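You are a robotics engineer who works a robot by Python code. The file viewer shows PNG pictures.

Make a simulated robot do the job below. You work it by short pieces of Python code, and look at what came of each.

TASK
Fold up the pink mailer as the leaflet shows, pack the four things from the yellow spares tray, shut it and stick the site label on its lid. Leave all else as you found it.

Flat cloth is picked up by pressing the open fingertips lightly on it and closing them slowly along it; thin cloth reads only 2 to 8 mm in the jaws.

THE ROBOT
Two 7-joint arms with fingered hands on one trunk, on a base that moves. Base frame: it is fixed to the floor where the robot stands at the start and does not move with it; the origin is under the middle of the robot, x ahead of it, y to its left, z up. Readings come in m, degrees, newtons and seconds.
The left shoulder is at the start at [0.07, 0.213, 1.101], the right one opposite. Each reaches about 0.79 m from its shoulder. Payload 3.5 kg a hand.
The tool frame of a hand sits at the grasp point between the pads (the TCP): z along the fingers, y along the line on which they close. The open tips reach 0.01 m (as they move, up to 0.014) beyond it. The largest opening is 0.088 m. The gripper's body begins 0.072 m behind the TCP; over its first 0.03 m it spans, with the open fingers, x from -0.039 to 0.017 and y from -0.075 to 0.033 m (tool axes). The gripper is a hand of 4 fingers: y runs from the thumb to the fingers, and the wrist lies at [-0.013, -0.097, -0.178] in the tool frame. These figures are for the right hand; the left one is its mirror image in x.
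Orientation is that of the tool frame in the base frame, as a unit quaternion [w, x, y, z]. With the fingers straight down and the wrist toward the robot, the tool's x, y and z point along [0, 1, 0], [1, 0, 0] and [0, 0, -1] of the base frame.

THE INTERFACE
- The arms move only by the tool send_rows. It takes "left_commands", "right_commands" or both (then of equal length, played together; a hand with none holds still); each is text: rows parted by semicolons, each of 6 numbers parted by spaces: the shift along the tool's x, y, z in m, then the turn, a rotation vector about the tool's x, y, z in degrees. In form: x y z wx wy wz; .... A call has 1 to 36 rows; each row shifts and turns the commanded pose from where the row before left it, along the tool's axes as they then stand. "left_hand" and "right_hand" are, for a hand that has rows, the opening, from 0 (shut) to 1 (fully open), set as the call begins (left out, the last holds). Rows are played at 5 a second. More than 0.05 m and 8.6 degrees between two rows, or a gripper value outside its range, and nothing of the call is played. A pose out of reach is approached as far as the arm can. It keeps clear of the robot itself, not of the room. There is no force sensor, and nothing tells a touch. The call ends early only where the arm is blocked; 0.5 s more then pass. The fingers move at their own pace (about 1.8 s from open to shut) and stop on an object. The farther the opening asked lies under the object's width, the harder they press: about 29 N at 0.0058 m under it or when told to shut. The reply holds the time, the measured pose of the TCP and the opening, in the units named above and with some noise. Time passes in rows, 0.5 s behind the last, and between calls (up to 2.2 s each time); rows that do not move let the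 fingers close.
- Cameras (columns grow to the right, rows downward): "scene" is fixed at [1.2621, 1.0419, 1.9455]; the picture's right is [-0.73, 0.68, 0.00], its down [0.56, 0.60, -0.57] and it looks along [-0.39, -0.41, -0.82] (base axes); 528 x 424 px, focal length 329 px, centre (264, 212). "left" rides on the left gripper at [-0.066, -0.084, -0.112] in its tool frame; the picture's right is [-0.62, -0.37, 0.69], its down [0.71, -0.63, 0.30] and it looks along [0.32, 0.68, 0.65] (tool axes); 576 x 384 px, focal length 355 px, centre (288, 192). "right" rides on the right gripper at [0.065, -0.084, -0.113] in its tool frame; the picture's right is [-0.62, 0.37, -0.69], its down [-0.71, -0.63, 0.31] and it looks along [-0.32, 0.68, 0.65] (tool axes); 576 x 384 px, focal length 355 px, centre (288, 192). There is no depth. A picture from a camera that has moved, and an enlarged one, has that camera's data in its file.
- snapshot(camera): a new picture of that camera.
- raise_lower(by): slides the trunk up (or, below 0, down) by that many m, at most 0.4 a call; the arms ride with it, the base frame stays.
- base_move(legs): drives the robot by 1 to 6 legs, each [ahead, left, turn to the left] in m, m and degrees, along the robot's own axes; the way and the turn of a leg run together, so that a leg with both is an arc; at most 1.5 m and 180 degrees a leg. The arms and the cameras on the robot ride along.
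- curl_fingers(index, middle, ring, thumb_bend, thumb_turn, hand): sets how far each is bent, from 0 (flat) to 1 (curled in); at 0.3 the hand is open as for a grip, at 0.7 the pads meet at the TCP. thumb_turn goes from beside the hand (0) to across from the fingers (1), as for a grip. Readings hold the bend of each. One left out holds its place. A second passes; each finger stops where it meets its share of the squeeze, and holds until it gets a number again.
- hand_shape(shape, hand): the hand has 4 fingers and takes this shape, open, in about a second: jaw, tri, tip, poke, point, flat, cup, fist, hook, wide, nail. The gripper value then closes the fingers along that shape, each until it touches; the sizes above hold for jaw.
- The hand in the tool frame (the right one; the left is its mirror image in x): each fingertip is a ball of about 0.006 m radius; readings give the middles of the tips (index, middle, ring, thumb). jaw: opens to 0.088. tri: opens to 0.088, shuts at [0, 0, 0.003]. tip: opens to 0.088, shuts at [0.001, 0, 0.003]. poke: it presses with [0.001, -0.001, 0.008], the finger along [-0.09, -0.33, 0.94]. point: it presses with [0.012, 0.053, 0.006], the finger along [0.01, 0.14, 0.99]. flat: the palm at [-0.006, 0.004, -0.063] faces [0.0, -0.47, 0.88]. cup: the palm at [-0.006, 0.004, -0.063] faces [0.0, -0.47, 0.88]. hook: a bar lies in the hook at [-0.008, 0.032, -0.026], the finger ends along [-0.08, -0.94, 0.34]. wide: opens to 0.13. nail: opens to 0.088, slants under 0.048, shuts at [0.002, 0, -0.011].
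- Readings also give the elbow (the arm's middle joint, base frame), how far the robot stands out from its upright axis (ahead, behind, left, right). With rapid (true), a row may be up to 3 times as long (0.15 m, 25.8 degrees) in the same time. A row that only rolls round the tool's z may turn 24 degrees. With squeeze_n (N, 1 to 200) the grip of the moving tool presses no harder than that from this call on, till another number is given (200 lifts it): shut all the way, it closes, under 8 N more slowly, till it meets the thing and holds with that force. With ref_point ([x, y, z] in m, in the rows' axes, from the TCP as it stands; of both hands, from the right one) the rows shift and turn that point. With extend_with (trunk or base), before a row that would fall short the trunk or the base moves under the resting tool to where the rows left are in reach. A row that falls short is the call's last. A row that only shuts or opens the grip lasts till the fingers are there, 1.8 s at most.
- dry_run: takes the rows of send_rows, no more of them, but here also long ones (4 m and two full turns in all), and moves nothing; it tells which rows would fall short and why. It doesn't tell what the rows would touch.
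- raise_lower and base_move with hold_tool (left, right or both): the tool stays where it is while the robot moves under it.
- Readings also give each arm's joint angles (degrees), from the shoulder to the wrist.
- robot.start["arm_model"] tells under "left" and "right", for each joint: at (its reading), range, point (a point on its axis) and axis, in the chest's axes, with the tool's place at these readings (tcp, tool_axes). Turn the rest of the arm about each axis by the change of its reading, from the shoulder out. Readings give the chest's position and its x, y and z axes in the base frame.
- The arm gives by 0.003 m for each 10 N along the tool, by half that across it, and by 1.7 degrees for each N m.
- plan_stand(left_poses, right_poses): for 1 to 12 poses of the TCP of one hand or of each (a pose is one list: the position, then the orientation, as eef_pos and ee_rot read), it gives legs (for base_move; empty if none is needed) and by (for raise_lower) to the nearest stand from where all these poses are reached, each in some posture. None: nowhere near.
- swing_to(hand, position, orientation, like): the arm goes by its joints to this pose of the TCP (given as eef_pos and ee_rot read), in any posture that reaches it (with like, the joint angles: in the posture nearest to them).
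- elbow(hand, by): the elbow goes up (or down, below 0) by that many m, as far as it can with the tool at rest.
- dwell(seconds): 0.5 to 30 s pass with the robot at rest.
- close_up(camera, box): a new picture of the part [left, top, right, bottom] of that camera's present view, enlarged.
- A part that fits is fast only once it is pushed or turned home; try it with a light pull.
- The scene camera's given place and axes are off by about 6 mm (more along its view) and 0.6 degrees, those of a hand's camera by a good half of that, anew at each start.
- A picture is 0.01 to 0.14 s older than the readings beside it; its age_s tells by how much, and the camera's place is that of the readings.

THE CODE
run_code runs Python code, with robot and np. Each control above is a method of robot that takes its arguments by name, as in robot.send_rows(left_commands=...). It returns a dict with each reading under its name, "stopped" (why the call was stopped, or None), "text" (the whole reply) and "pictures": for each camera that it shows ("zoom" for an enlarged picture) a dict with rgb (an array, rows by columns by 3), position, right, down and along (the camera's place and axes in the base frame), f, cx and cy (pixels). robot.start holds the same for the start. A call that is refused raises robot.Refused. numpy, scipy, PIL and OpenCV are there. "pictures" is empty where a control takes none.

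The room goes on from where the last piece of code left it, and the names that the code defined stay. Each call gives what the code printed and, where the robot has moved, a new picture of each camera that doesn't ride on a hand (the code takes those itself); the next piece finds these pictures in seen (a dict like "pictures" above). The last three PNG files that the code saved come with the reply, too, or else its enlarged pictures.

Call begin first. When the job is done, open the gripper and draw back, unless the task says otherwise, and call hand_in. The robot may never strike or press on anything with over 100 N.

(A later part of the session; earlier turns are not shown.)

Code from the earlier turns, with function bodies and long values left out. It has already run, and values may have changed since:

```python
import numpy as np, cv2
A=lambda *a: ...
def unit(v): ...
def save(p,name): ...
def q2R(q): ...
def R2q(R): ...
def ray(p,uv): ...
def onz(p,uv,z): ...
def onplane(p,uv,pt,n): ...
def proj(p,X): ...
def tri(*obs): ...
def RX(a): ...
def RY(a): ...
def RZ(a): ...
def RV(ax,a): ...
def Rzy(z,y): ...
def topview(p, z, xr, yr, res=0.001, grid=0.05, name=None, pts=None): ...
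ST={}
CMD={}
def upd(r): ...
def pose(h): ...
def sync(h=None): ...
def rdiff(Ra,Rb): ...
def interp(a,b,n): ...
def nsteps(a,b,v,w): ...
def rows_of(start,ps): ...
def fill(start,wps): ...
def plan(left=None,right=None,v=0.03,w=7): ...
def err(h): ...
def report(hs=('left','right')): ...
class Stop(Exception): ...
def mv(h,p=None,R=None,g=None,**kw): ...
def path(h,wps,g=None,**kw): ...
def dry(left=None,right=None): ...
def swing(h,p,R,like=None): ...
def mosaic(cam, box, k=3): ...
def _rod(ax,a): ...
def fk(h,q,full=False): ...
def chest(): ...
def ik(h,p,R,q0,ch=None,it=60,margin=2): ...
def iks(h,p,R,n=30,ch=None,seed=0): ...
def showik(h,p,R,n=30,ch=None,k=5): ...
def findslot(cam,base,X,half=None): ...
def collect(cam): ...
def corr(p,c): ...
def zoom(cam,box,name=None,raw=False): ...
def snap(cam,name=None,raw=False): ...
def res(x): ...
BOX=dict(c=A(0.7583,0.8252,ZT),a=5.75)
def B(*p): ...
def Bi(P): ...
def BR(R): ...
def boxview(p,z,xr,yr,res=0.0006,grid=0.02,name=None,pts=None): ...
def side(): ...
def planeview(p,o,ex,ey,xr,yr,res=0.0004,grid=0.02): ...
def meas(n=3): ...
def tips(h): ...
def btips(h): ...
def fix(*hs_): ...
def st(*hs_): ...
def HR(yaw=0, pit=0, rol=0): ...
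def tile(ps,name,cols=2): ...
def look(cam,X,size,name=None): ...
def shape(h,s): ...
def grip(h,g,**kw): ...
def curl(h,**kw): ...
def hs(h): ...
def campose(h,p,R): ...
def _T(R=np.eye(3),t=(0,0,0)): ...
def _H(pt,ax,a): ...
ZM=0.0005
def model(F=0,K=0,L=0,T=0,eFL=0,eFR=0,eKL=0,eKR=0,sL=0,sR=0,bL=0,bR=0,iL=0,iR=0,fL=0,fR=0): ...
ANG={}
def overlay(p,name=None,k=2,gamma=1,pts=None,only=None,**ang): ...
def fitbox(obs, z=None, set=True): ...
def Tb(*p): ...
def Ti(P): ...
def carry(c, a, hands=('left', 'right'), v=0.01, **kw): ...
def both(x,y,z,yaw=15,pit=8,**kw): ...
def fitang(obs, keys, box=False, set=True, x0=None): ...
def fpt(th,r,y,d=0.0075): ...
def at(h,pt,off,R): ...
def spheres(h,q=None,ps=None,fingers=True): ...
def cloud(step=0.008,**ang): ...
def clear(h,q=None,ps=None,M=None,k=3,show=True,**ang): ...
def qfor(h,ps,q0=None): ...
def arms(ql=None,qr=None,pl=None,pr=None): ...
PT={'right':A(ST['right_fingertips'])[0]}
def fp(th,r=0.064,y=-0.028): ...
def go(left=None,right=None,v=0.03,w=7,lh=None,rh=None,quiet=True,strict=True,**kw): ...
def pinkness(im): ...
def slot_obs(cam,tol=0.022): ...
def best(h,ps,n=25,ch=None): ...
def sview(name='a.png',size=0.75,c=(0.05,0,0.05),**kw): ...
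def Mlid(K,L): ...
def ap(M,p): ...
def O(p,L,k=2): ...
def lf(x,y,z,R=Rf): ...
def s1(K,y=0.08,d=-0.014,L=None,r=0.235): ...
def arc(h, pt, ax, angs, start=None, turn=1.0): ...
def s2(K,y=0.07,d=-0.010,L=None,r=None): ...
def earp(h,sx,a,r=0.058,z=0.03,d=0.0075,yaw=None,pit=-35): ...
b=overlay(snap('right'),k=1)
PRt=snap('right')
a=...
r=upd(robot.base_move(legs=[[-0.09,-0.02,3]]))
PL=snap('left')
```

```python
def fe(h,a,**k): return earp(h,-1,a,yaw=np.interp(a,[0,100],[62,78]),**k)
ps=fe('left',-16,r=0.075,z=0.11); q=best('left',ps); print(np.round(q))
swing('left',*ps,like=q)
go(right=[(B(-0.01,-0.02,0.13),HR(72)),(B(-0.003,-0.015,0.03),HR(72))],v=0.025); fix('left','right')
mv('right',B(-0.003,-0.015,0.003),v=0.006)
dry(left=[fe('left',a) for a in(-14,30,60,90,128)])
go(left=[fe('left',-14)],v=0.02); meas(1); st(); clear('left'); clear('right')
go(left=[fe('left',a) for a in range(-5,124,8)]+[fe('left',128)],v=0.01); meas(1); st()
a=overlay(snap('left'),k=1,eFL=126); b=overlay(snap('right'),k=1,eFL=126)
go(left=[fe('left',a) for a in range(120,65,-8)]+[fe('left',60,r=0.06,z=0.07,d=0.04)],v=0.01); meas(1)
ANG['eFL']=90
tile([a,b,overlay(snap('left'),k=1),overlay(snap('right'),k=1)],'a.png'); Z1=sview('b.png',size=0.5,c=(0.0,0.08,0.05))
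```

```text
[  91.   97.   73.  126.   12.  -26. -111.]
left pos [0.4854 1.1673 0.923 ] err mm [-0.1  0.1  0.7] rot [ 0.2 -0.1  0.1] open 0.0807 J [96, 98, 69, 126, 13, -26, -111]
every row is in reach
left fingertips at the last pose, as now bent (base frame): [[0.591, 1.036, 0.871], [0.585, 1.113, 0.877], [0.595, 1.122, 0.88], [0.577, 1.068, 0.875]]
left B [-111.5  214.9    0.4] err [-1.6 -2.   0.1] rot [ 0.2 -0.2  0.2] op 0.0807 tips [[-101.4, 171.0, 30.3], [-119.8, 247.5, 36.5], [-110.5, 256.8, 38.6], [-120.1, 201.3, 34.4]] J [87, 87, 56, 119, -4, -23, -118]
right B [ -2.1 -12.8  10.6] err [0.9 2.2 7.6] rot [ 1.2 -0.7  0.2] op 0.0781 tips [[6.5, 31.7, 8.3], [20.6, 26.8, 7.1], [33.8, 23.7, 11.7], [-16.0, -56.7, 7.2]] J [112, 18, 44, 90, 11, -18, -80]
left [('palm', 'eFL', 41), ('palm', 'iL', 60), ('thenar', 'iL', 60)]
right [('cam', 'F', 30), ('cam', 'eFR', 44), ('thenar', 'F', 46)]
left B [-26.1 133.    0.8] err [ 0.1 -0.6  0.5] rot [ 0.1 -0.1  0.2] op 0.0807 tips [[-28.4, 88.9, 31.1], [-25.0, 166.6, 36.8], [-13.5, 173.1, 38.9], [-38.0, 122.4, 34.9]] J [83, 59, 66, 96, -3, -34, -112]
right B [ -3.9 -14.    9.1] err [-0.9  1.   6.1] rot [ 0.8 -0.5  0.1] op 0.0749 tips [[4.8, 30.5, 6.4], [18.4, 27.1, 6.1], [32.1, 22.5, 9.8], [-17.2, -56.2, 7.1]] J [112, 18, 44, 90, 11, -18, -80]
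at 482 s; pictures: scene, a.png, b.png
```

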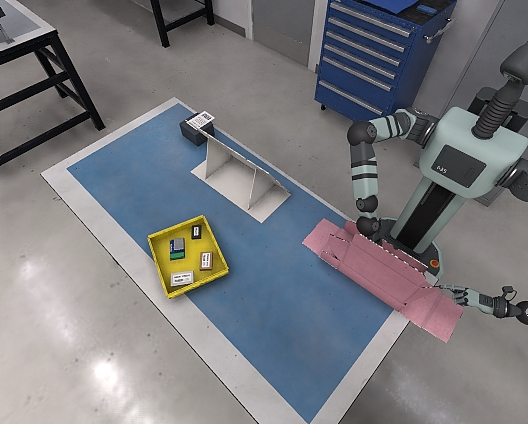

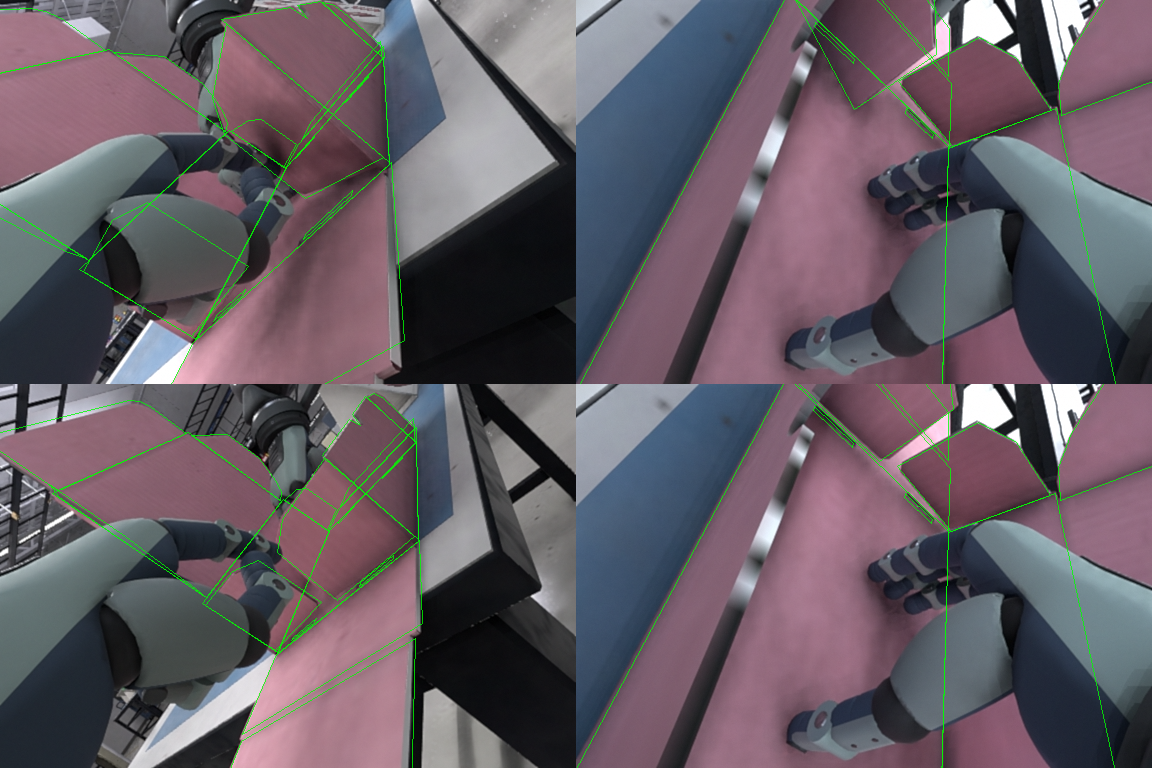

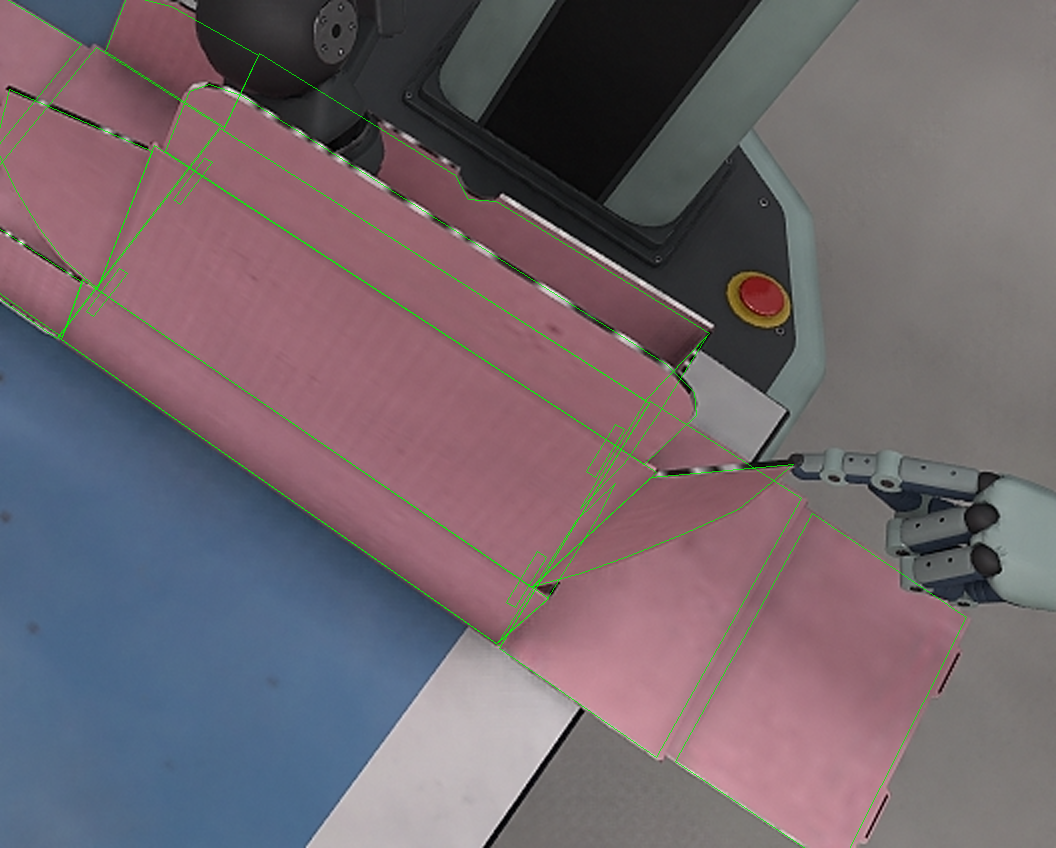

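```python
ANG['F']=88.5
go(left=[(B(-0.09,0.27,0.13),HR(-65,-10))],right=[(B(-0.003,-0.015,0.04),None)],v=0.02)
go(right=[(B(-0.01,-0.02,0.12),HR(65)),(B(-0.081,-0.03,0.12),HR(5))],rh=0.4); fix('right')
mv('right',B(-0.081,-0.03,0.05),v=0.015); grip('right',0.0,squeeze_n=25); meas(1); st('right')
print(Ti(BOX['c']))
carry(Tb(0.087,-0.175,0),-6.0,hands=('right',),v=0.006); meas(1); st('right')
Z1=sview(size=0.75,c=(0.02,0,0.08))
```

```text
right B [-79.4 -29.9  50.3] err [1.6 0.1 0.3] rot [-0.  0.  0.] op 0.0 tips [[-75.8, -24.7, 47.9], [-74.1, -39.0, 48.6], [-75.7, -53.2, 49.8], [-84.8, -29.0, 47.9]] J [130, 6, 51, 123, 50, 19, 14]
[ 0.1326 -0.168   0.    ]
right B [-80.2 -30.7  49.5] err [ 0.8 -0.7 -0.5] rot [-0.1 -0.2  0.2] op 0.0 tips [[-76.0, -24.8, 46.5], [-74.9, -39.8, 47.8], [-76.3, -53.0, 48.6], [-86.2, -29.9, 46.9]] J [133, -7, 58, 129, 62, 13, 45]
at 494 s; pictures: scene, a.png
```

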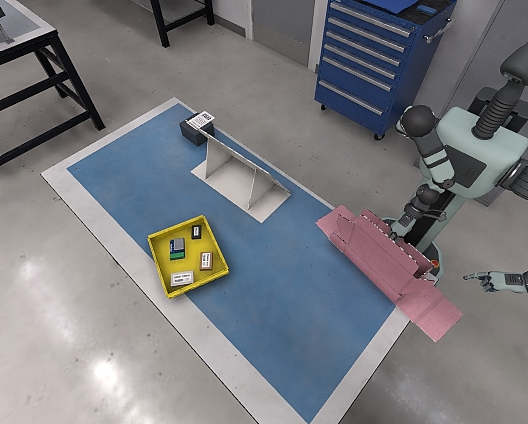

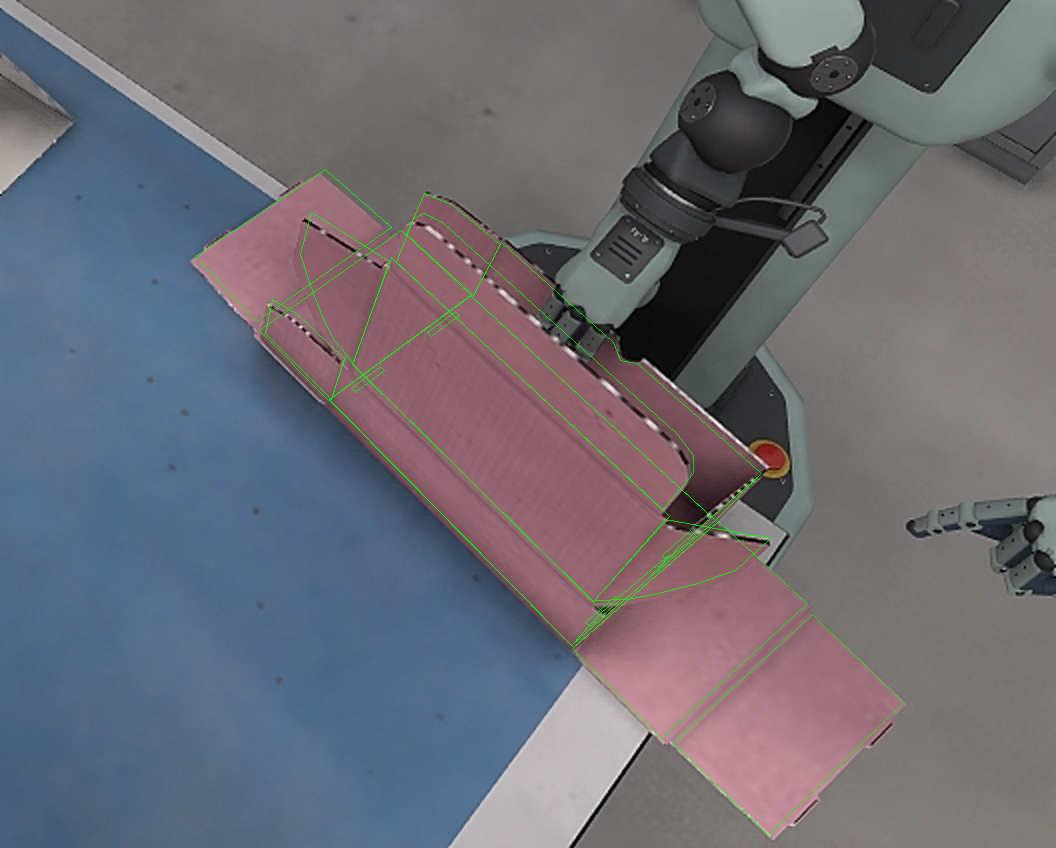

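```python
grip('right',0.4,squeeze_n=200)
go(right=[(CMD['right'][0]+A(0,0,0.07),None),(B(-0.06,-0.17,0.15),HR(45))],v=0.025)
Z1=look('scene',B(0.02,0,0.08),0.75); 
fitang(O(Z1,[(191,261,'iR',2),(325,172,'iR',1),(905,704,'iL',1),(773,838,'iL',2),(665,741,'sL',2)]),[],box=True)
print(Ti(BOX['c'])); overlay(Z1,'a.png')
shape('right','point'); shape('left','jaw'); meas(2); PT['right']=A(ST['right_fingertips'])[0]; hs('right')
pl=(B(-0.003,0.015,0.003),HR(-72)); ql=best('left',pl); print(np.round(ql)); clear('left',ql,pl)
for sx,k in((1,'eKR'),(-1,'eFR')):
    for a in(-12,60,130):
        ps=earp('right',1,a) if sx>0 else fe('right',a); q=best('right',ps,10); print(sx,a,np.round(q) if q is not None else None,end=' ')
        if q is not None: clear('right',q,ps,**{k:max(a,0)})
```

```text
{} [ 0.588   0.9436 -5.5505] res [ 2.  -0.4 -1.6  0.3  0.7 -0.8 -0.6  0.3 -0.4  0.6]
[ 0.089  -0.1735  0.    ]
right point 0.0806 [0.29, 1.0, 1.0, 0.99, 0.87] [[11.9, 52.9, -1.0], [-8.5, -6.2, -48.1], [-20.6, -8.3, -52.9], [14.3, 26.3, -22.5]]
[110.  23.  49.  97.  17. -18. -89.]
left [('cam', 'F', 22), ('J6', 'fL', 33), ('flange', 'eFL', 37)]
1 -12 [  80.   54.   67.   65.   -5.  -62. -109.] right [('J6', 'LEAFLET', 0), ('thenar', 'table', 17), ('fore', 'LEAFLET', 24)]
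1 60 [  83.   66.   66.   92.   -1.  -44. -114.] right [('thenar', 'iR', 13), ('thenar', 'table', 17), ('cam', 'table', 24)]
1 130 [  82.   60.   67.   96.   -3.  -33. -112.] right [('thenar', 'sR', 13), ('thenar', 'table', 17), ('thenar', 'iR', 18)]
-1 -12 [  72.   97.   59.  135.  -12.  -11. -128.] right [('palm', 'eFR', 43), ('palm', 'iR', 54), ('thenar', 'iR', 54)]
-1 60 [  78.   82.   65.  118.   -4.  -21. -118.] right [('thenar', 'iR', 13), ('thenar', 'table', 17), ('palm', 'iR', 31)]
-1 130 [  80.   70.   65.  115.   -4.  -18. -116.] right [('thenar', 'sR', 13), ('thenar', 'table', 17), ('thenar', 'iR', 19)]
at 502 s; pictures: scene, a.png
```

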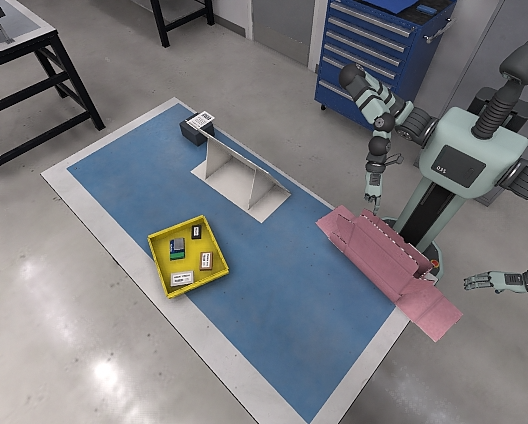

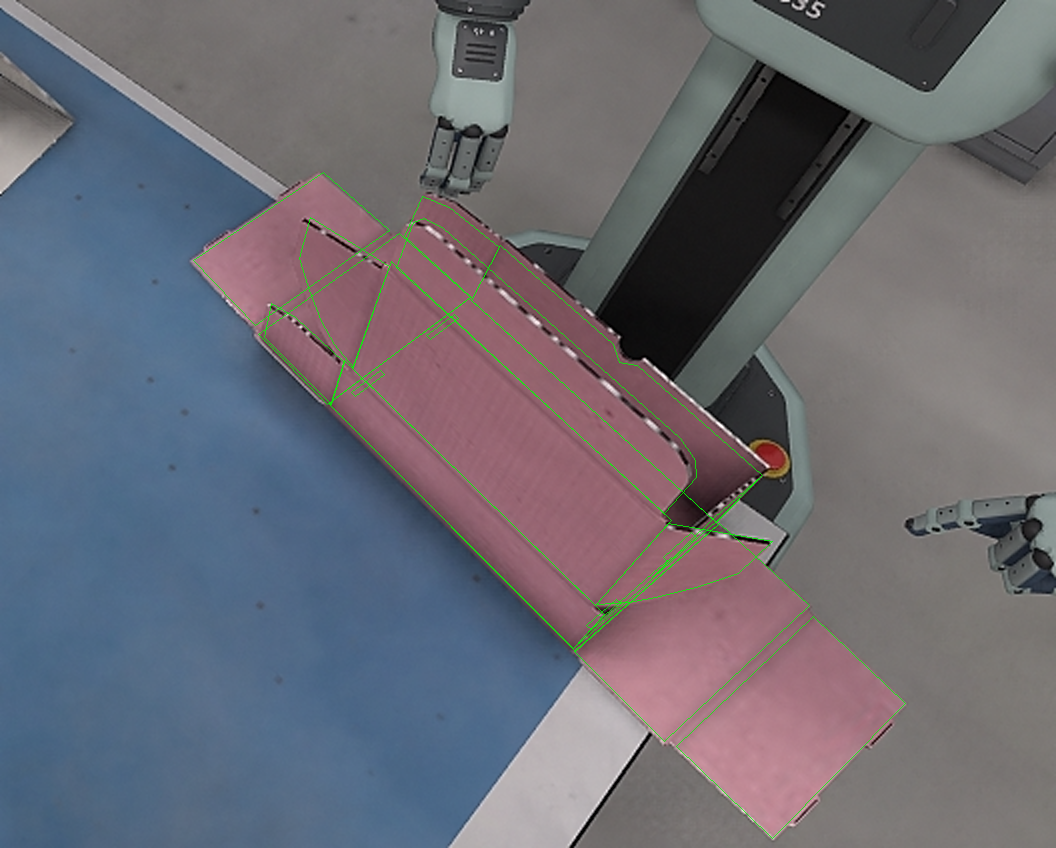

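```python
def be(h,a,**k):
    k.setdefault('r',np.interp(a,[0,50],[0.066,0.058])); k.setdefault('d',np.interp(a,[0,30],[0.010,0.0075]))
    return earp(h,1,a,yaw=np.interp(a,[0,80],[68,78]),pit=np.interp(a,[0,60],[-24,-33]),**k)
swing('left',B(-0.03,0.06,0.15),HR(-66),like=best('left',(B(-0.03,0.06,0.15),HR(-66))))
go(left=[(B(-0.005,0.015,0.12),HR(-70)),(B(-0.003,0.015,0.03),HR(-70))],lh=0.9,v=0.025); fix('left')
mv('left',B(-0.003,0.015,0.003),v=0.006); meas(1); st('left'); clear('left')
wp=[(B(-0.02,-0.26,0.12),HR(60,-20)),be('right',-14,r=0.115,z=0.06),be('right',-10)]
q=best('right',wp[0]); print(np.round(q)); q0=q
for a,ps in [(0,w) for w in wp]+[(a,be('right',a)) for a in (20,60,100,130)]:
    q=qfor('right',ps,q); print(a,np.round(q),end=' '); clear('right',q,ps,eKR=a,k=5)
overlay(snap('left'),'a.png')
```

```text
left pos [0.5631 1.0072 0.9921] err mm [-0.9  1.   0.1] rot [-0.1  0.2 -0.1] open 0.082 J [135, 33, 49, 108, 23, -29, -77]
left B [-2.  13.5  9.4] err [ 1.  -1.5  6.4] rot [-1.1 -0.7 -0.2] op 0.0795 tips [[8.4, -29.6, 6.1], [21.1, -25.6, 7.5], [35.3, -22.2, 9.4], [-17.4, 57.3, 5.5]] J [113, 22, 46, 98, 12, -16, -86]
left [('cam', 'F', 28), ('J6', 'fL', 39), ('flange', 'eFL', 41)]
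[106.  94.  81. 128.  39. -15. -96.]
0 [106.  94.  81. 128.  39. -15. -96.] right [('palm', 'fR', 120), ('thenar', 'eFR', 137), ('palm', 'eFR', 142), ('thenar', 'iR', 149), ('thenar', 'table', 152)]
0 [  93.   70.   69.   86.   17.  -36. -111.] right [('J7', 'LEAFLET', 32), ('J6', 'LEAFLET', 37), ('flange', 'LEAFLET', 40), ('thenar', 'table', 66), ('thenar', 'iR', 74)]
0 [  88.   68.   69.   93.   12.  -27. -109.] right [('thenar', 'iR', 33), ('palm', 'eKR', 33), ('thenar', 'table', 36), ('J6', 'LEAFLET', 54), ('palm', 'iR', 55)]
20 [  86.   72.   69.   99.    8.  -28. -111.] right [('thenar', 'iR', 27), ('thenar', 'table', 31), ('palm', 'eKR', 38), ('palm', 'iR', 49), ('cam', 'table', 50)]
60 [  81.   72.   68.  101.    0.  -31. -113.] right [('thenar', 'iR', 17), ('thenar', 'table', 20), ('palm', 'iR', 35), ('flange', 'table', 38), ('palm', 'table', 39)]
100 [  81.   68.   69.  104.    0.  -27. -113.] right [('thenar', 'iR', 17), ('thenar', 'table', 20), ('thenar', 'sR', 21), ('cam', 'iR', 27), ('flange', 'iR', 35)]
130 [  81.   63.   69.  102.   -0.  -24. -111.] right [('thenar', 'sR', 17), ('thenar', 'table', 20), ('thenar', 'iR', 22), ('cam', 'iR', 27), ('cam', 'table', 31)]
at 510 s; pictures: scene, a.png
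```

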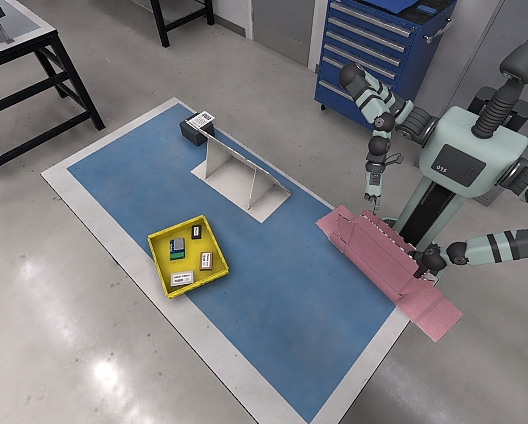

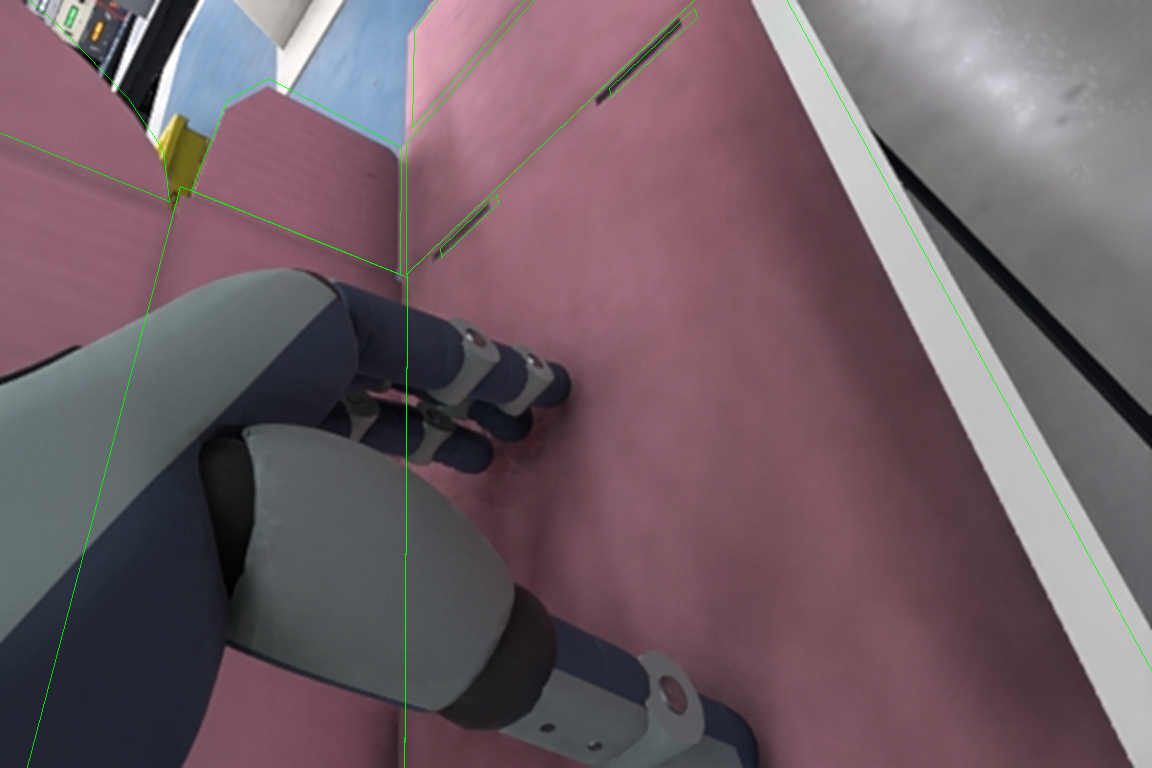

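```python
go(right=[(B(-0.05,-0.26,0.13),HR(60,-20))]); print(ST['right_elbow'])
upd(robot.elbow(hand='right',by=-0.12)); print(ST['right_elbow']); fix('right'); st('right')
R_=HR(68,-24)
go(right=[at('right',(0.03,-0.215,0.07),PT['right'],R_),at('right',(0.098,-0.212,0.04),PT['right'],R_),be('right',-8)],v=0.015); meas(1); st('right'); clear('right',k=5)
go(right=[be('right',a) for a in range(0,125,8)]+[be('right',130)],v=0.01); meas(1); st()
a=overlay(snap('left'),k=1,eKR=128); b=overlay(snap('right'),k=1,eKR=128)
go(right=[be('right',a) for a in range(122,65,-8)]+[be('right',75,r=0.06,z=0.07,d=0.04)],v=0.01); meas(1)
ANG['eKR']=90
tile([a,b,overlay(snap('left'),k=1),overlay(snap('right'),k=1)],'a.png'); Z1=sview('b.png',size=0.6,c=(0.0,-0.08,0.05))
```

```text
[0.2146, 0.408, 1.0612]
[0.2261, 0.4141, 1.0295]
right B [ -50.9 -261.1  130.1] err [-0.9 -1.1  0.1] rot [0.1 0.1 0.2] op 0.0806 tips [[-36.7, -212.4, 149.2], [-54.6, -284.8, 173.1], [-45.8, -293.9, 176.9], [-54.8, -239.3, 160.3]] J [168, 108, 38, 134, 63, -14, -95]
right B [  90.1 -234.     7.3] err [-1.1 -1.1 -0.3] rot [-0.1  0.2  0.4] op 0.0806 tips [[96.8, -185.0, 29.6], [88.9, -260.5, 48.8], [98.7, -268.5, 52.3], [82.4, -214.8, 38.6]] J [112, 60, 31, 94, -12, -28, -96]
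right [('thenar', 'iR', 34), ('thenar', 'table', 37), ('palm', 'eKR', 37), ('J6', 'LEAFLET', 55), ('palm', 'iR', 56)]
left B [-0.9 14.1  9.2] err [ 2.1 -0.9  6.2] rot [-0.8 -0.9 -0.2] op 0.0736 tips [[9.1, -30.2, 6.9], [23.2, -26.3, 7.0], [36.4, -21.6, 9.2], [-16.0, 55.1, 6.8]] J [114, 22, 46, 99, 13, -17, -85]
right B [  30.9 -135.1   -0.2] err [-1.4 -1.3 -0.5] rot [0.1 0.1 0.1] op 0.0806 tips [[29.6, -89.0, 28.8], [32.8, -167.6, 36.7], [43.7, -174.4, 39.6], [19.0, -122.6, 33.0]] J [103, 55, 34, 103, -23, -22, -101]
at 526 s; pictures: scene, a.png, b.png
```

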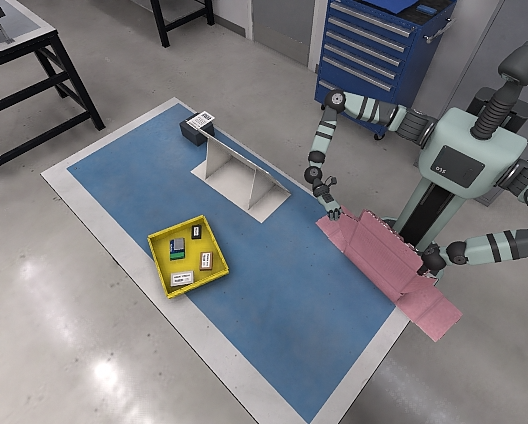

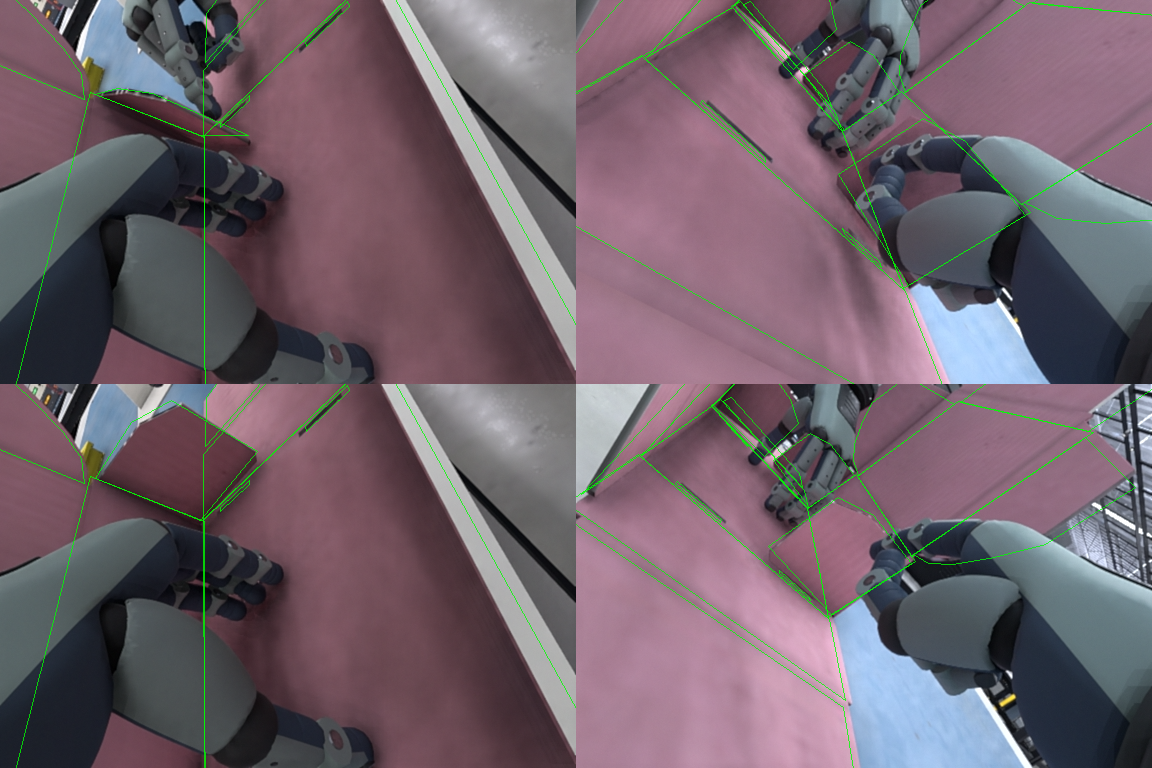

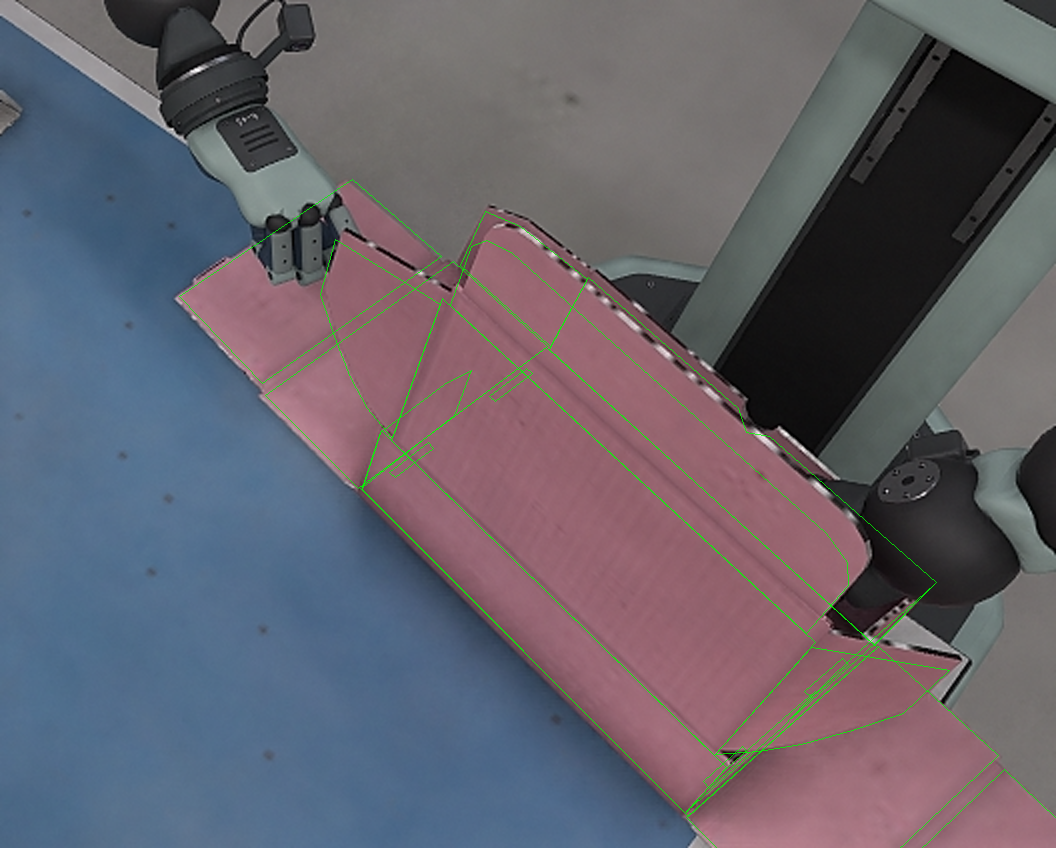

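```python
ANG['K']=87
R_=HR(70,-33)
wp=[at('right',(0.0,-0.215,0.045),PT['right'],R_),at('right',(-0.098,-0.212,0.035),PT['right'],R_),earp('right',-1,-9,yaw=70)]
def fe(h,a,**k): return earp(h,-1,a,yaw=np.interp(a,[0,100],[70,80]),**k)
dry(right=wp+[fe('right',a) for a in (30,60,90,128)])
go(right=wp,v=0.015); meas(1); st('right'); clear('right',k=5)
go(right=[fe('right',a) for a in range(0,124,8)]+[fe('right',128)],v=0.01); meas(1); st()
a=overlay(snap('left'),k=1,eFR=126); b=overlay(snap('right'),k=1,eFR=126)
go(right=[fe('right',a) for a in range(120,65,-8)]+[fe('right',70,r=0.06,z=0.06,d=0.05)],v=0.01); meas(1)
ANG['eFR']=90
tile([a,b,overlay(snap('left'),k=1),overlay(snap('right'),k=1)],'a.png'); Z1=sview('b.png',size=0.6,c=(0.0,-0.08,0.05))
```

```text
every row is in reach
right fingertips at the last pose, as now bent (base frame): [[0.55, 0.856, 0.87], [0.549, 0.778, 0.876], [0.56, 0.77, 0.879], [0.537, 0.823, 0.874]]
right B [ -98.7 -224.2   -2.1] err [ 0.2 -3.8 -0.9] rot [0.  0.1 0.1] op 0.0001 tips [[-95.2, -179.5, 28.4], [-101.7, -257.8, 33.8], [-91.9, -266.1, 36.5], [-109.1, -211.2, 31.4]] J [130, 109, 23, 129, 20, -20, -130]
right [('thenar', 'iR', 41), ('palm', 'eFR', 45), ('palm', 'iR', 46), ('flange', 'iR', 64), ('palm', 'sR', 71)]
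left B [-1.  13.9  9.3] err [ 2.  -1.1  6.3] rot [-0.8 -0.8  0. ] op 0.0735 tips [[9.2, -30.3, 7.0], [23.3, -26.4, 7.1], [36.5, -21.7, 9.2], [-16.6, 53.9, 6.6]] J [113, 22, 46, 99, 13, -16, -85]
right B [ -23.7 -137.2   -2.3] err [ 0.7 -2.8 -1.1] rot [0.3 0.1 0.1] op 0.0 tips [[-27.6, -91.4, 29.1], [-20.8, -171.0, 33.4], [-9.7, -177.5, 36.0], [-36.2, -126.4, 31.3]] J [105, 59, 28, 113, -26, -20, -108]
at 539 s; pictures: scene, a.png, b.png
```

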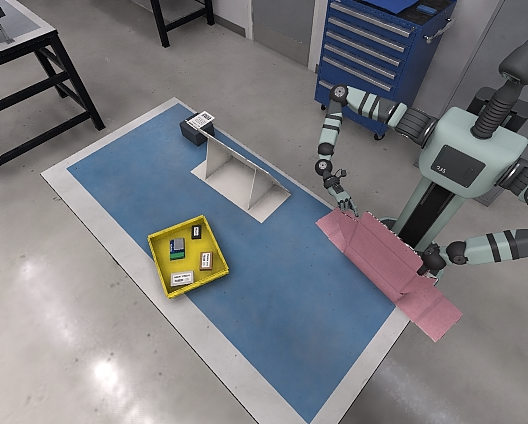

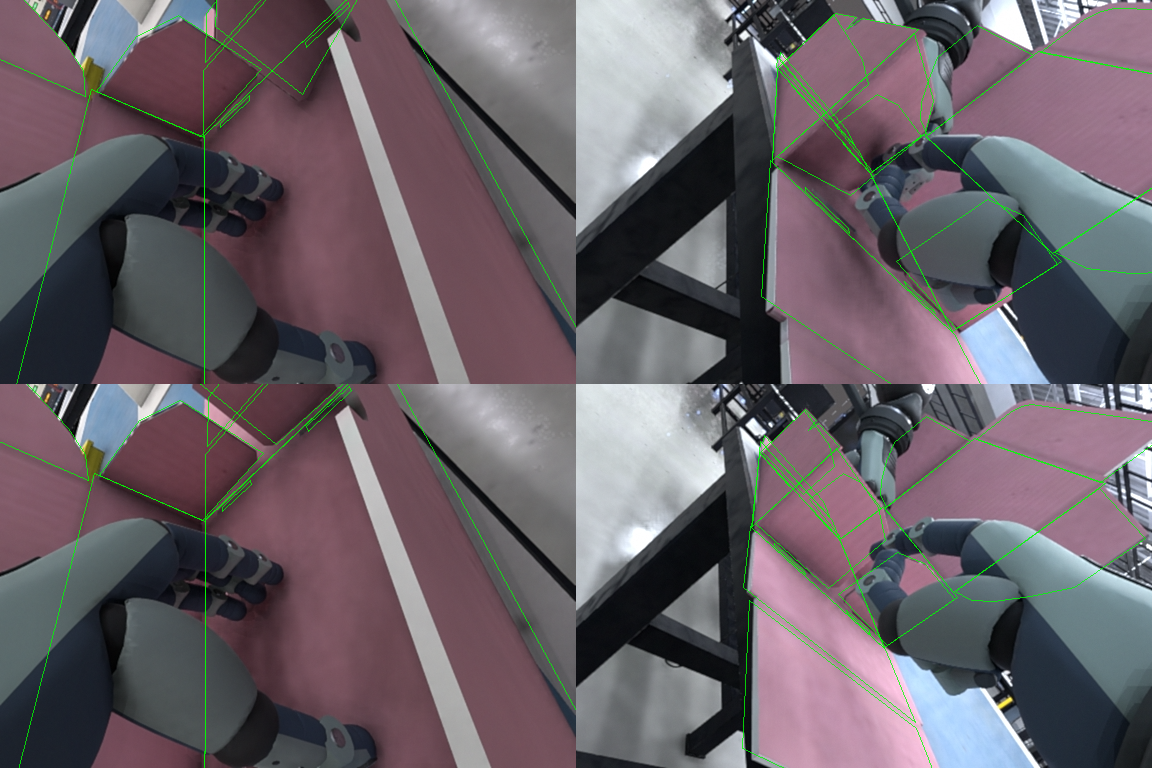

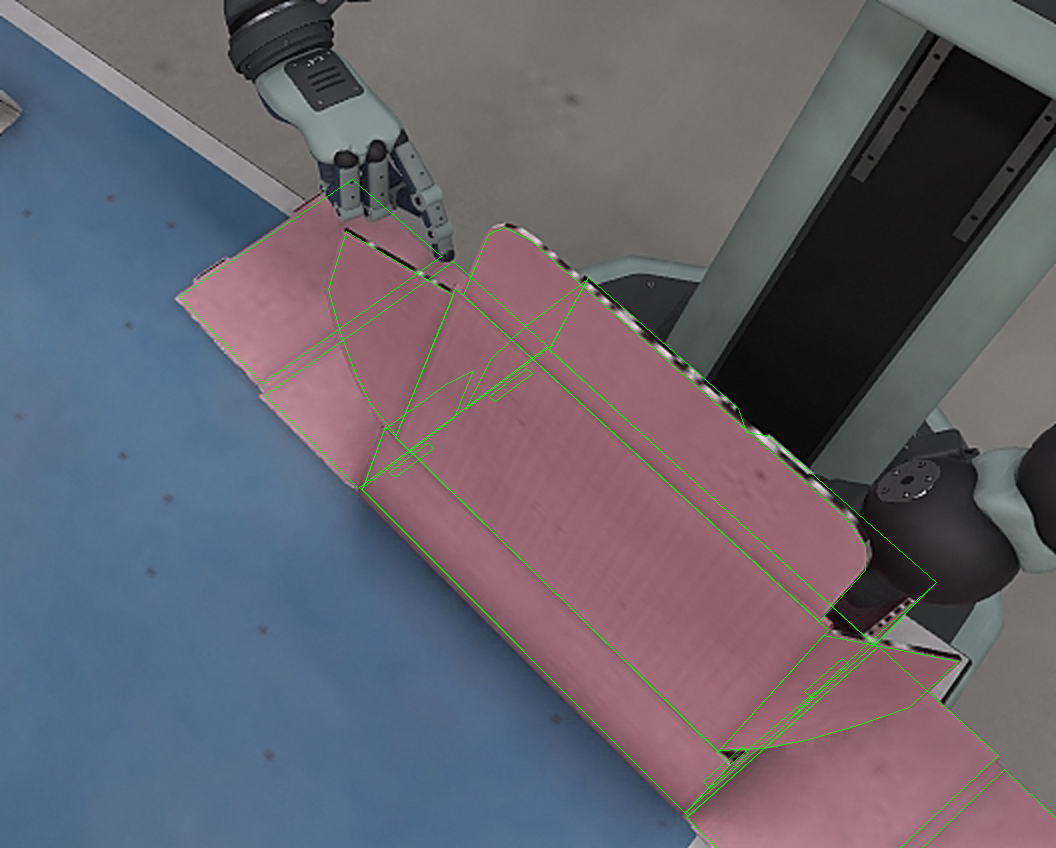

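```python
ANG['F']=90.5
def Mside(s,th,b=0,i=0):
    MS=_H((0,s*.122,ZM),(s,0,0),th); MB=MS@_H((0,s*.2,ZM),(s,0,0),b); return MS,MB@_H((0,s*.207,ZM),(s,0,0),i)
go(left=[(B(-0.003,0.015,0.03),None)],right=[at('right',(-0.13,-0.25,0.06),PT['right'],HR(60,-35))],v=0.02)
mv('left',B(-0.003,0.055,0.03),HR(-70),g=0.6); mv('left',B(-0.003,0.055,0.003),v=0.006); meas(1); st(); clear('left')
def sa(th,x,yf,d,be,yaw,pit):
    return at('right',ap(Mside(-1,th,be/2,be/2)[1],(x,-yf,d)),PT['right'],HR(yaw,pit))
SA=[(0,-0.095,0.245,-0.017,0,42,-52),(0,-0.062,0.245,-0.017,0,42,-52),(8,-0.06,0.24,-0.014,6,44,-52),(16,-0.052,0.238,-0.013,12,48,-52),(30,-0.045,0.235,-0.010,18,55,-52),(45,-0.035,0.235,-0.0085,18,65,-48),(60,-0.025,0.24,-0.0085,20,72,-42),(75,-0.02,0.25,-0.0085,24,76,-35),(90,-0.015,0.258,-0.0085,30,78,-28)]
q=None
for k in SA:
    ps=sa(*k); q=qfor('right',ps,q); print(k[0],np.round(q),np.round(Ti(ps[0]+ps[1]@PT['right'])*1000),end=' '); clear('right',q,ps,sR=k[0],bR=k[4]/2,iR=k[4]/2)
dry(right=[sa(*k) for k in SA])
overlay(snap('right'),'a.png')
```

```text
left B [-1.8 55.   9.4] err [1.2 0.  6.4] rot [-0.3 -0.5 -0.1] op 0.0525 tips [[4.1, 23.2, 7.0], [16.9, 27.5, 6.3], [31.1, 31.7, 9.2], [-13.3, 86.9, 7.6]] J [116, 26, 42, 98, 12, -21, -88]
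right B [-141.2 -295.1   28.7] err [-0.2 -2.1 -0.1] rot [ 0.3 -0.   0.5] op 0.0805 tips [[-130.1, -253.3, 58.2], [-149.9, -327.9, 64.4], [-141.6, -337.8, 67.1], [-149.5, -280.7, 62.3]] J [116, 135, 54, 136, 40, -28, -131]
left [('J6', 'fL', 17), ('J7', 'fL', 19), ('thenar', 'eFL', 25)]
0 [ 127.  145.   16.  121.   12.  -28. -152.] [ -44. -400.  -17.] right [('palm', 'iR', 48), ('thenar', 'iR', 88), ('palm', 'sR', 103)]
0 [ 134.  143.   15.  118.   13.  -26. -150.] [ -12. -405.  -17.] right [('palm', 'iR', 26), ('thenar', 'iR', 63), ('palm', 'sR', 89)]
8 [ 133.  141.   18.  121.   14.  -25. -146.] [  -9. -402.    7.] right [('palm', 'iR', 24), ('thenar', 'iR', 66), ('palm', 'sR', 88)]
16 [ 135.  137.   20.  122.   17.  -25. -142.] [  -0. -399.   27.] right [('palm', 'iR', 23), ('thenar', 'iR', 69), ('palm', 'sR', 88)]
30 [ 139.  131.   21.  123.   20.  -26. -136.] [   9. -385.   58.] right [('palm', 'iR', 34), ('thenar', 'iR', 79), ('palm', 'sR', 87)]
45 [ 149.  120.   18.  121.   25.  -28. -128.] [  22. -367.   82.] right [('palm', 'iR', 45), ('palm', 'table', 71), ('thenar', 'iR', 87)]
60 [ 165.  110.    8.  120.   28.  -28. -120.] [  36. -345.  106.] right [('palm', 'iR', 56), ('thenar', 'table', 80), ('J7', 'table', 89)]
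75 [ 140.   76.   18.  122.   -3.  -25. -102.] [  46. -313.  127.] right [('palm', 'iR', 64), ('palm', 'fR', 80), ('thenar', 'iR', 92)]
90 [138.  63.  23. 122.  -4. -20. -93.] [  58. -272.  134.] right [('palm', 'fR', 65), ('palm', 'iR', 68), ('palm', 'L', 82)]
every row is in reach
right fingertips at the last pose, as now bent (base frame): [[0.563, 0.841, 0.974], [0.559, 0.765, 0.989], [0.57, 0.757, 0.993], [0.549, 0.81, 0.982]]
at 544 s; pictures: scene, a.png
```

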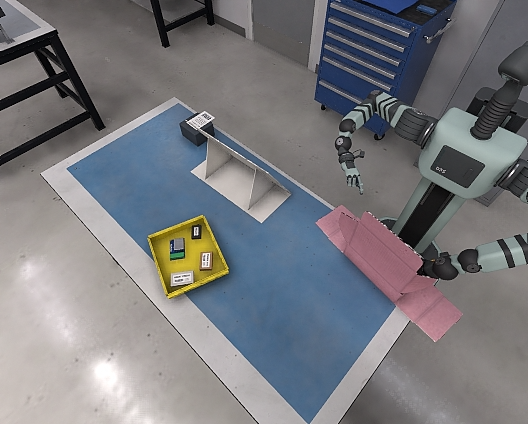

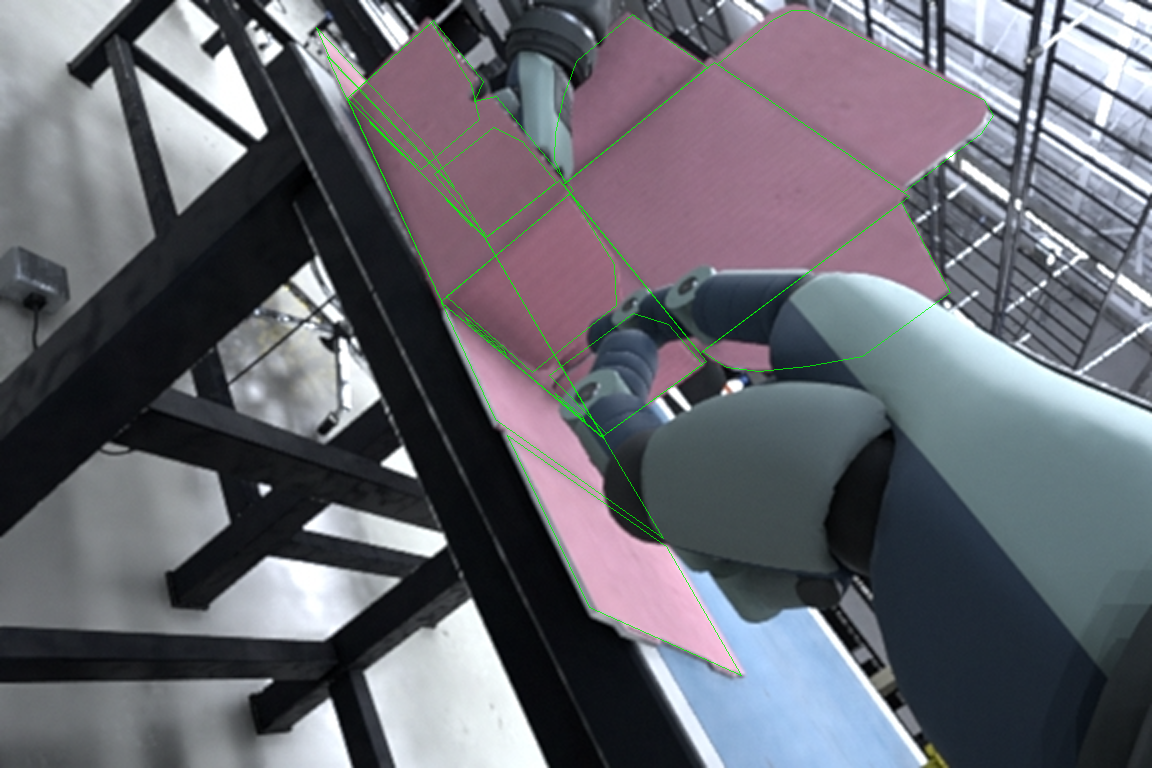

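```python
go(right=[sa(0,-0.11,0.25,0.03,0,46,-48),sa(*SA[0])],v=0.015); fix('right'); st('right')
go(right=[sa(*SA[1])],v=0.008); meas(1); st('right'); a=overlay(snap('right'),k=1)
go(right=[sa(*k) for k in SA[2:4]],v=0.008); meas(1); b=overlay(snap('right'),k=1,sR=16,bR=6,iR=6)
tile([a,b],'a.png'); Z1=sview('b.png',size=0.5,c=(0.0,-0.15,0.05),sR=16,bR=6,iR=6); st()
```

```text
right B [-111.3 -274.7  -59.9] err [-0.6  0.4 -0.6] rot [ 0.3 -0.2 -0. ] op 0.0805 tips [[-95.1, -245.7, -19.3], [-136.7, -309.1, -35.4], [-132.4, -321.5, -34.2], [-122.1, -265.3, -25.3]] J [123, 132, 6, 121, -8, -30, -146]
right B [ -79.4 -276.1  -59. ] err [-1.7 -1.   0.3] rot [ 0.3 -0.2 -0. ] op 0.0805 tips [[-63.3, -247.0, -18.4], [-104.8, -310.4, -34.5], [-100.5, -322.8, -33.3], [-90.2, -266.6, -24.4]] J [130, 130, 4, 118, -7, -27, -143]
left B [-0.4 54.7 11.4] err [ 2.6 -0.3  8.4] rot [-0.2 -0.4 -0.2] op 0.0483 tips [[4.0, 27.0, 7.9], [18.5, 27.4, 8.8], [32.4, 31.4, 11.1], [-11.1, 82.3, 7.5]] J [116, 26, 42, 98, 12, -21, -88]
right B [ -65.3 -270.5  -13.9] err [-0.9 -1.7  1.1] rot [ 0.3  0.  -0.1] op 0.0805 tips [[-51.3, -238.5, 28.6], [-86.9, -307.2, 10.7], [-81.4, -319.1, 11.9], [-76.9, -262.2, 20.7]] J [128, 124, 12, 122, -4, -26, -136]
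at 552 s; pictures: scene, a.png, b.png
```

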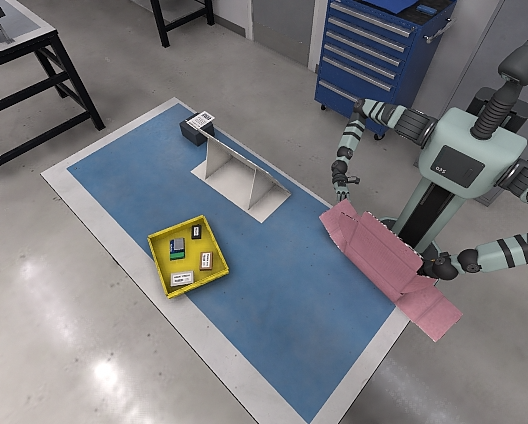

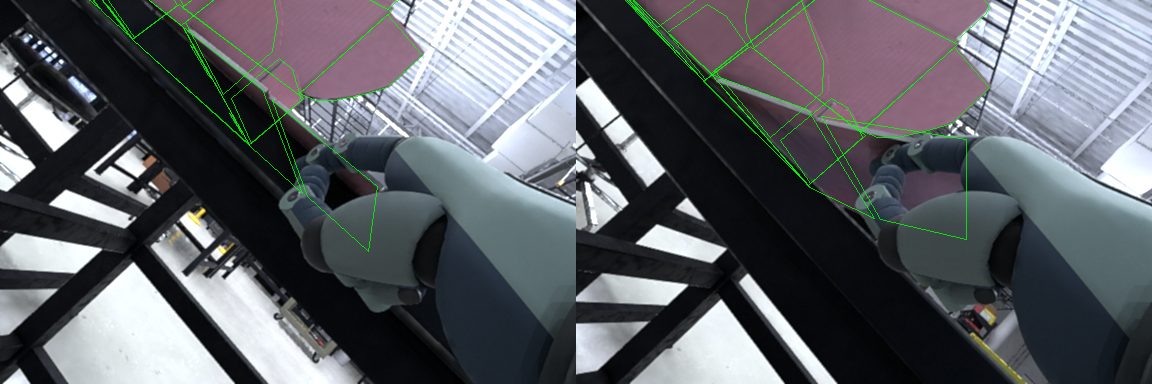

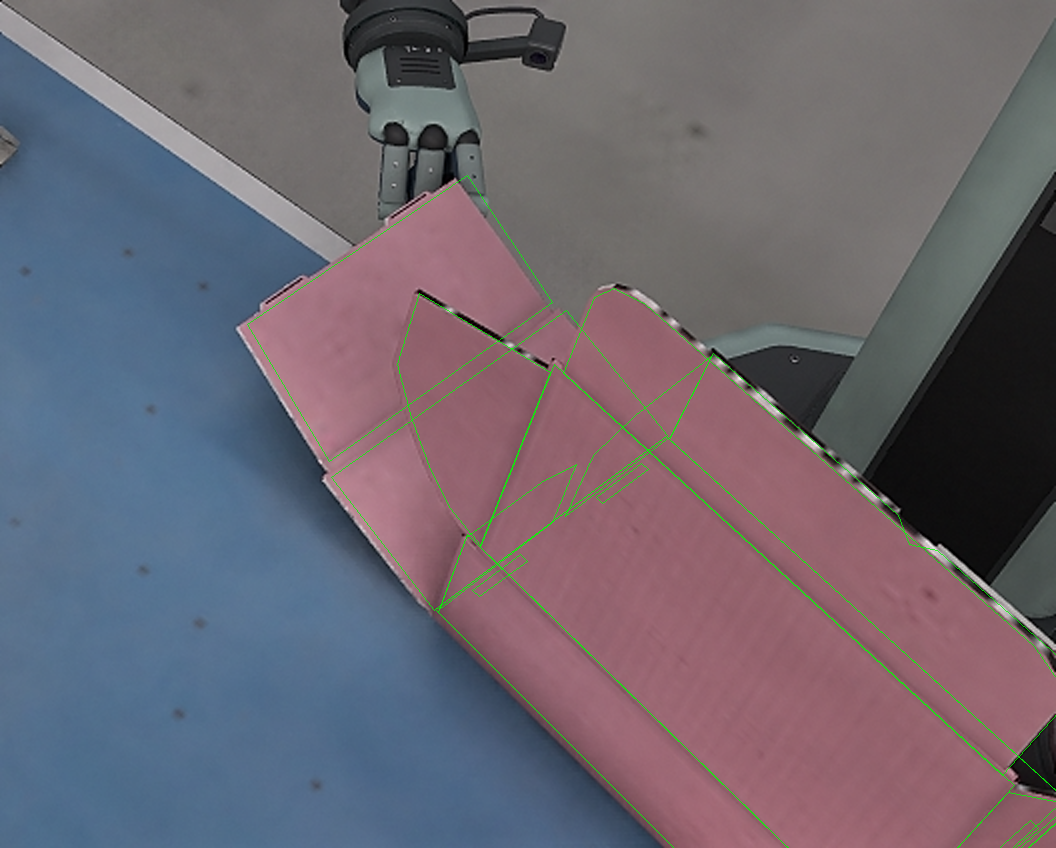

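```python
go(right=[sa(*k) for k in SA[4:7]],v=0.008); meas(1); st()
ANG.update(sR=60,bR=10,iR=10)
tile([overlay(snap('right'),k=1),overlay(snap('left'),k=1)],'a.png'); Z1=sview('b.png',size=0.5,c=(0.0,-0.12,0.07))
```

```text
left B [-0.4 54.5 11.4] err [ 2.6 -0.5  8.4] rot [-0.2 -0.4 -0.2] op 0.0484 tips [[4.0, 26.8, 7.9], [18.5, 27.2, 8.8], [32.4, 31.2, 11.1], [-11.1, 82.1, 7.5]] J [116, 26, 42, 99, 12, -21, -88]
right B [ -27.5 -218.4   70.2] err [-1.9  0.   0.8] rot [ 0.4 -0.1 -0.1] op 0.0001 tips [[-26.3, -177.8, 105.5], [-30.9, -256.2, 101.5], [-20.9, -264.5, 103.7], [-39.8, -209.9, 104.5]] J [144, 94, 14, 121, 3, -29, -113]
at 557 s; pictures: scene, a.png, b.png
```

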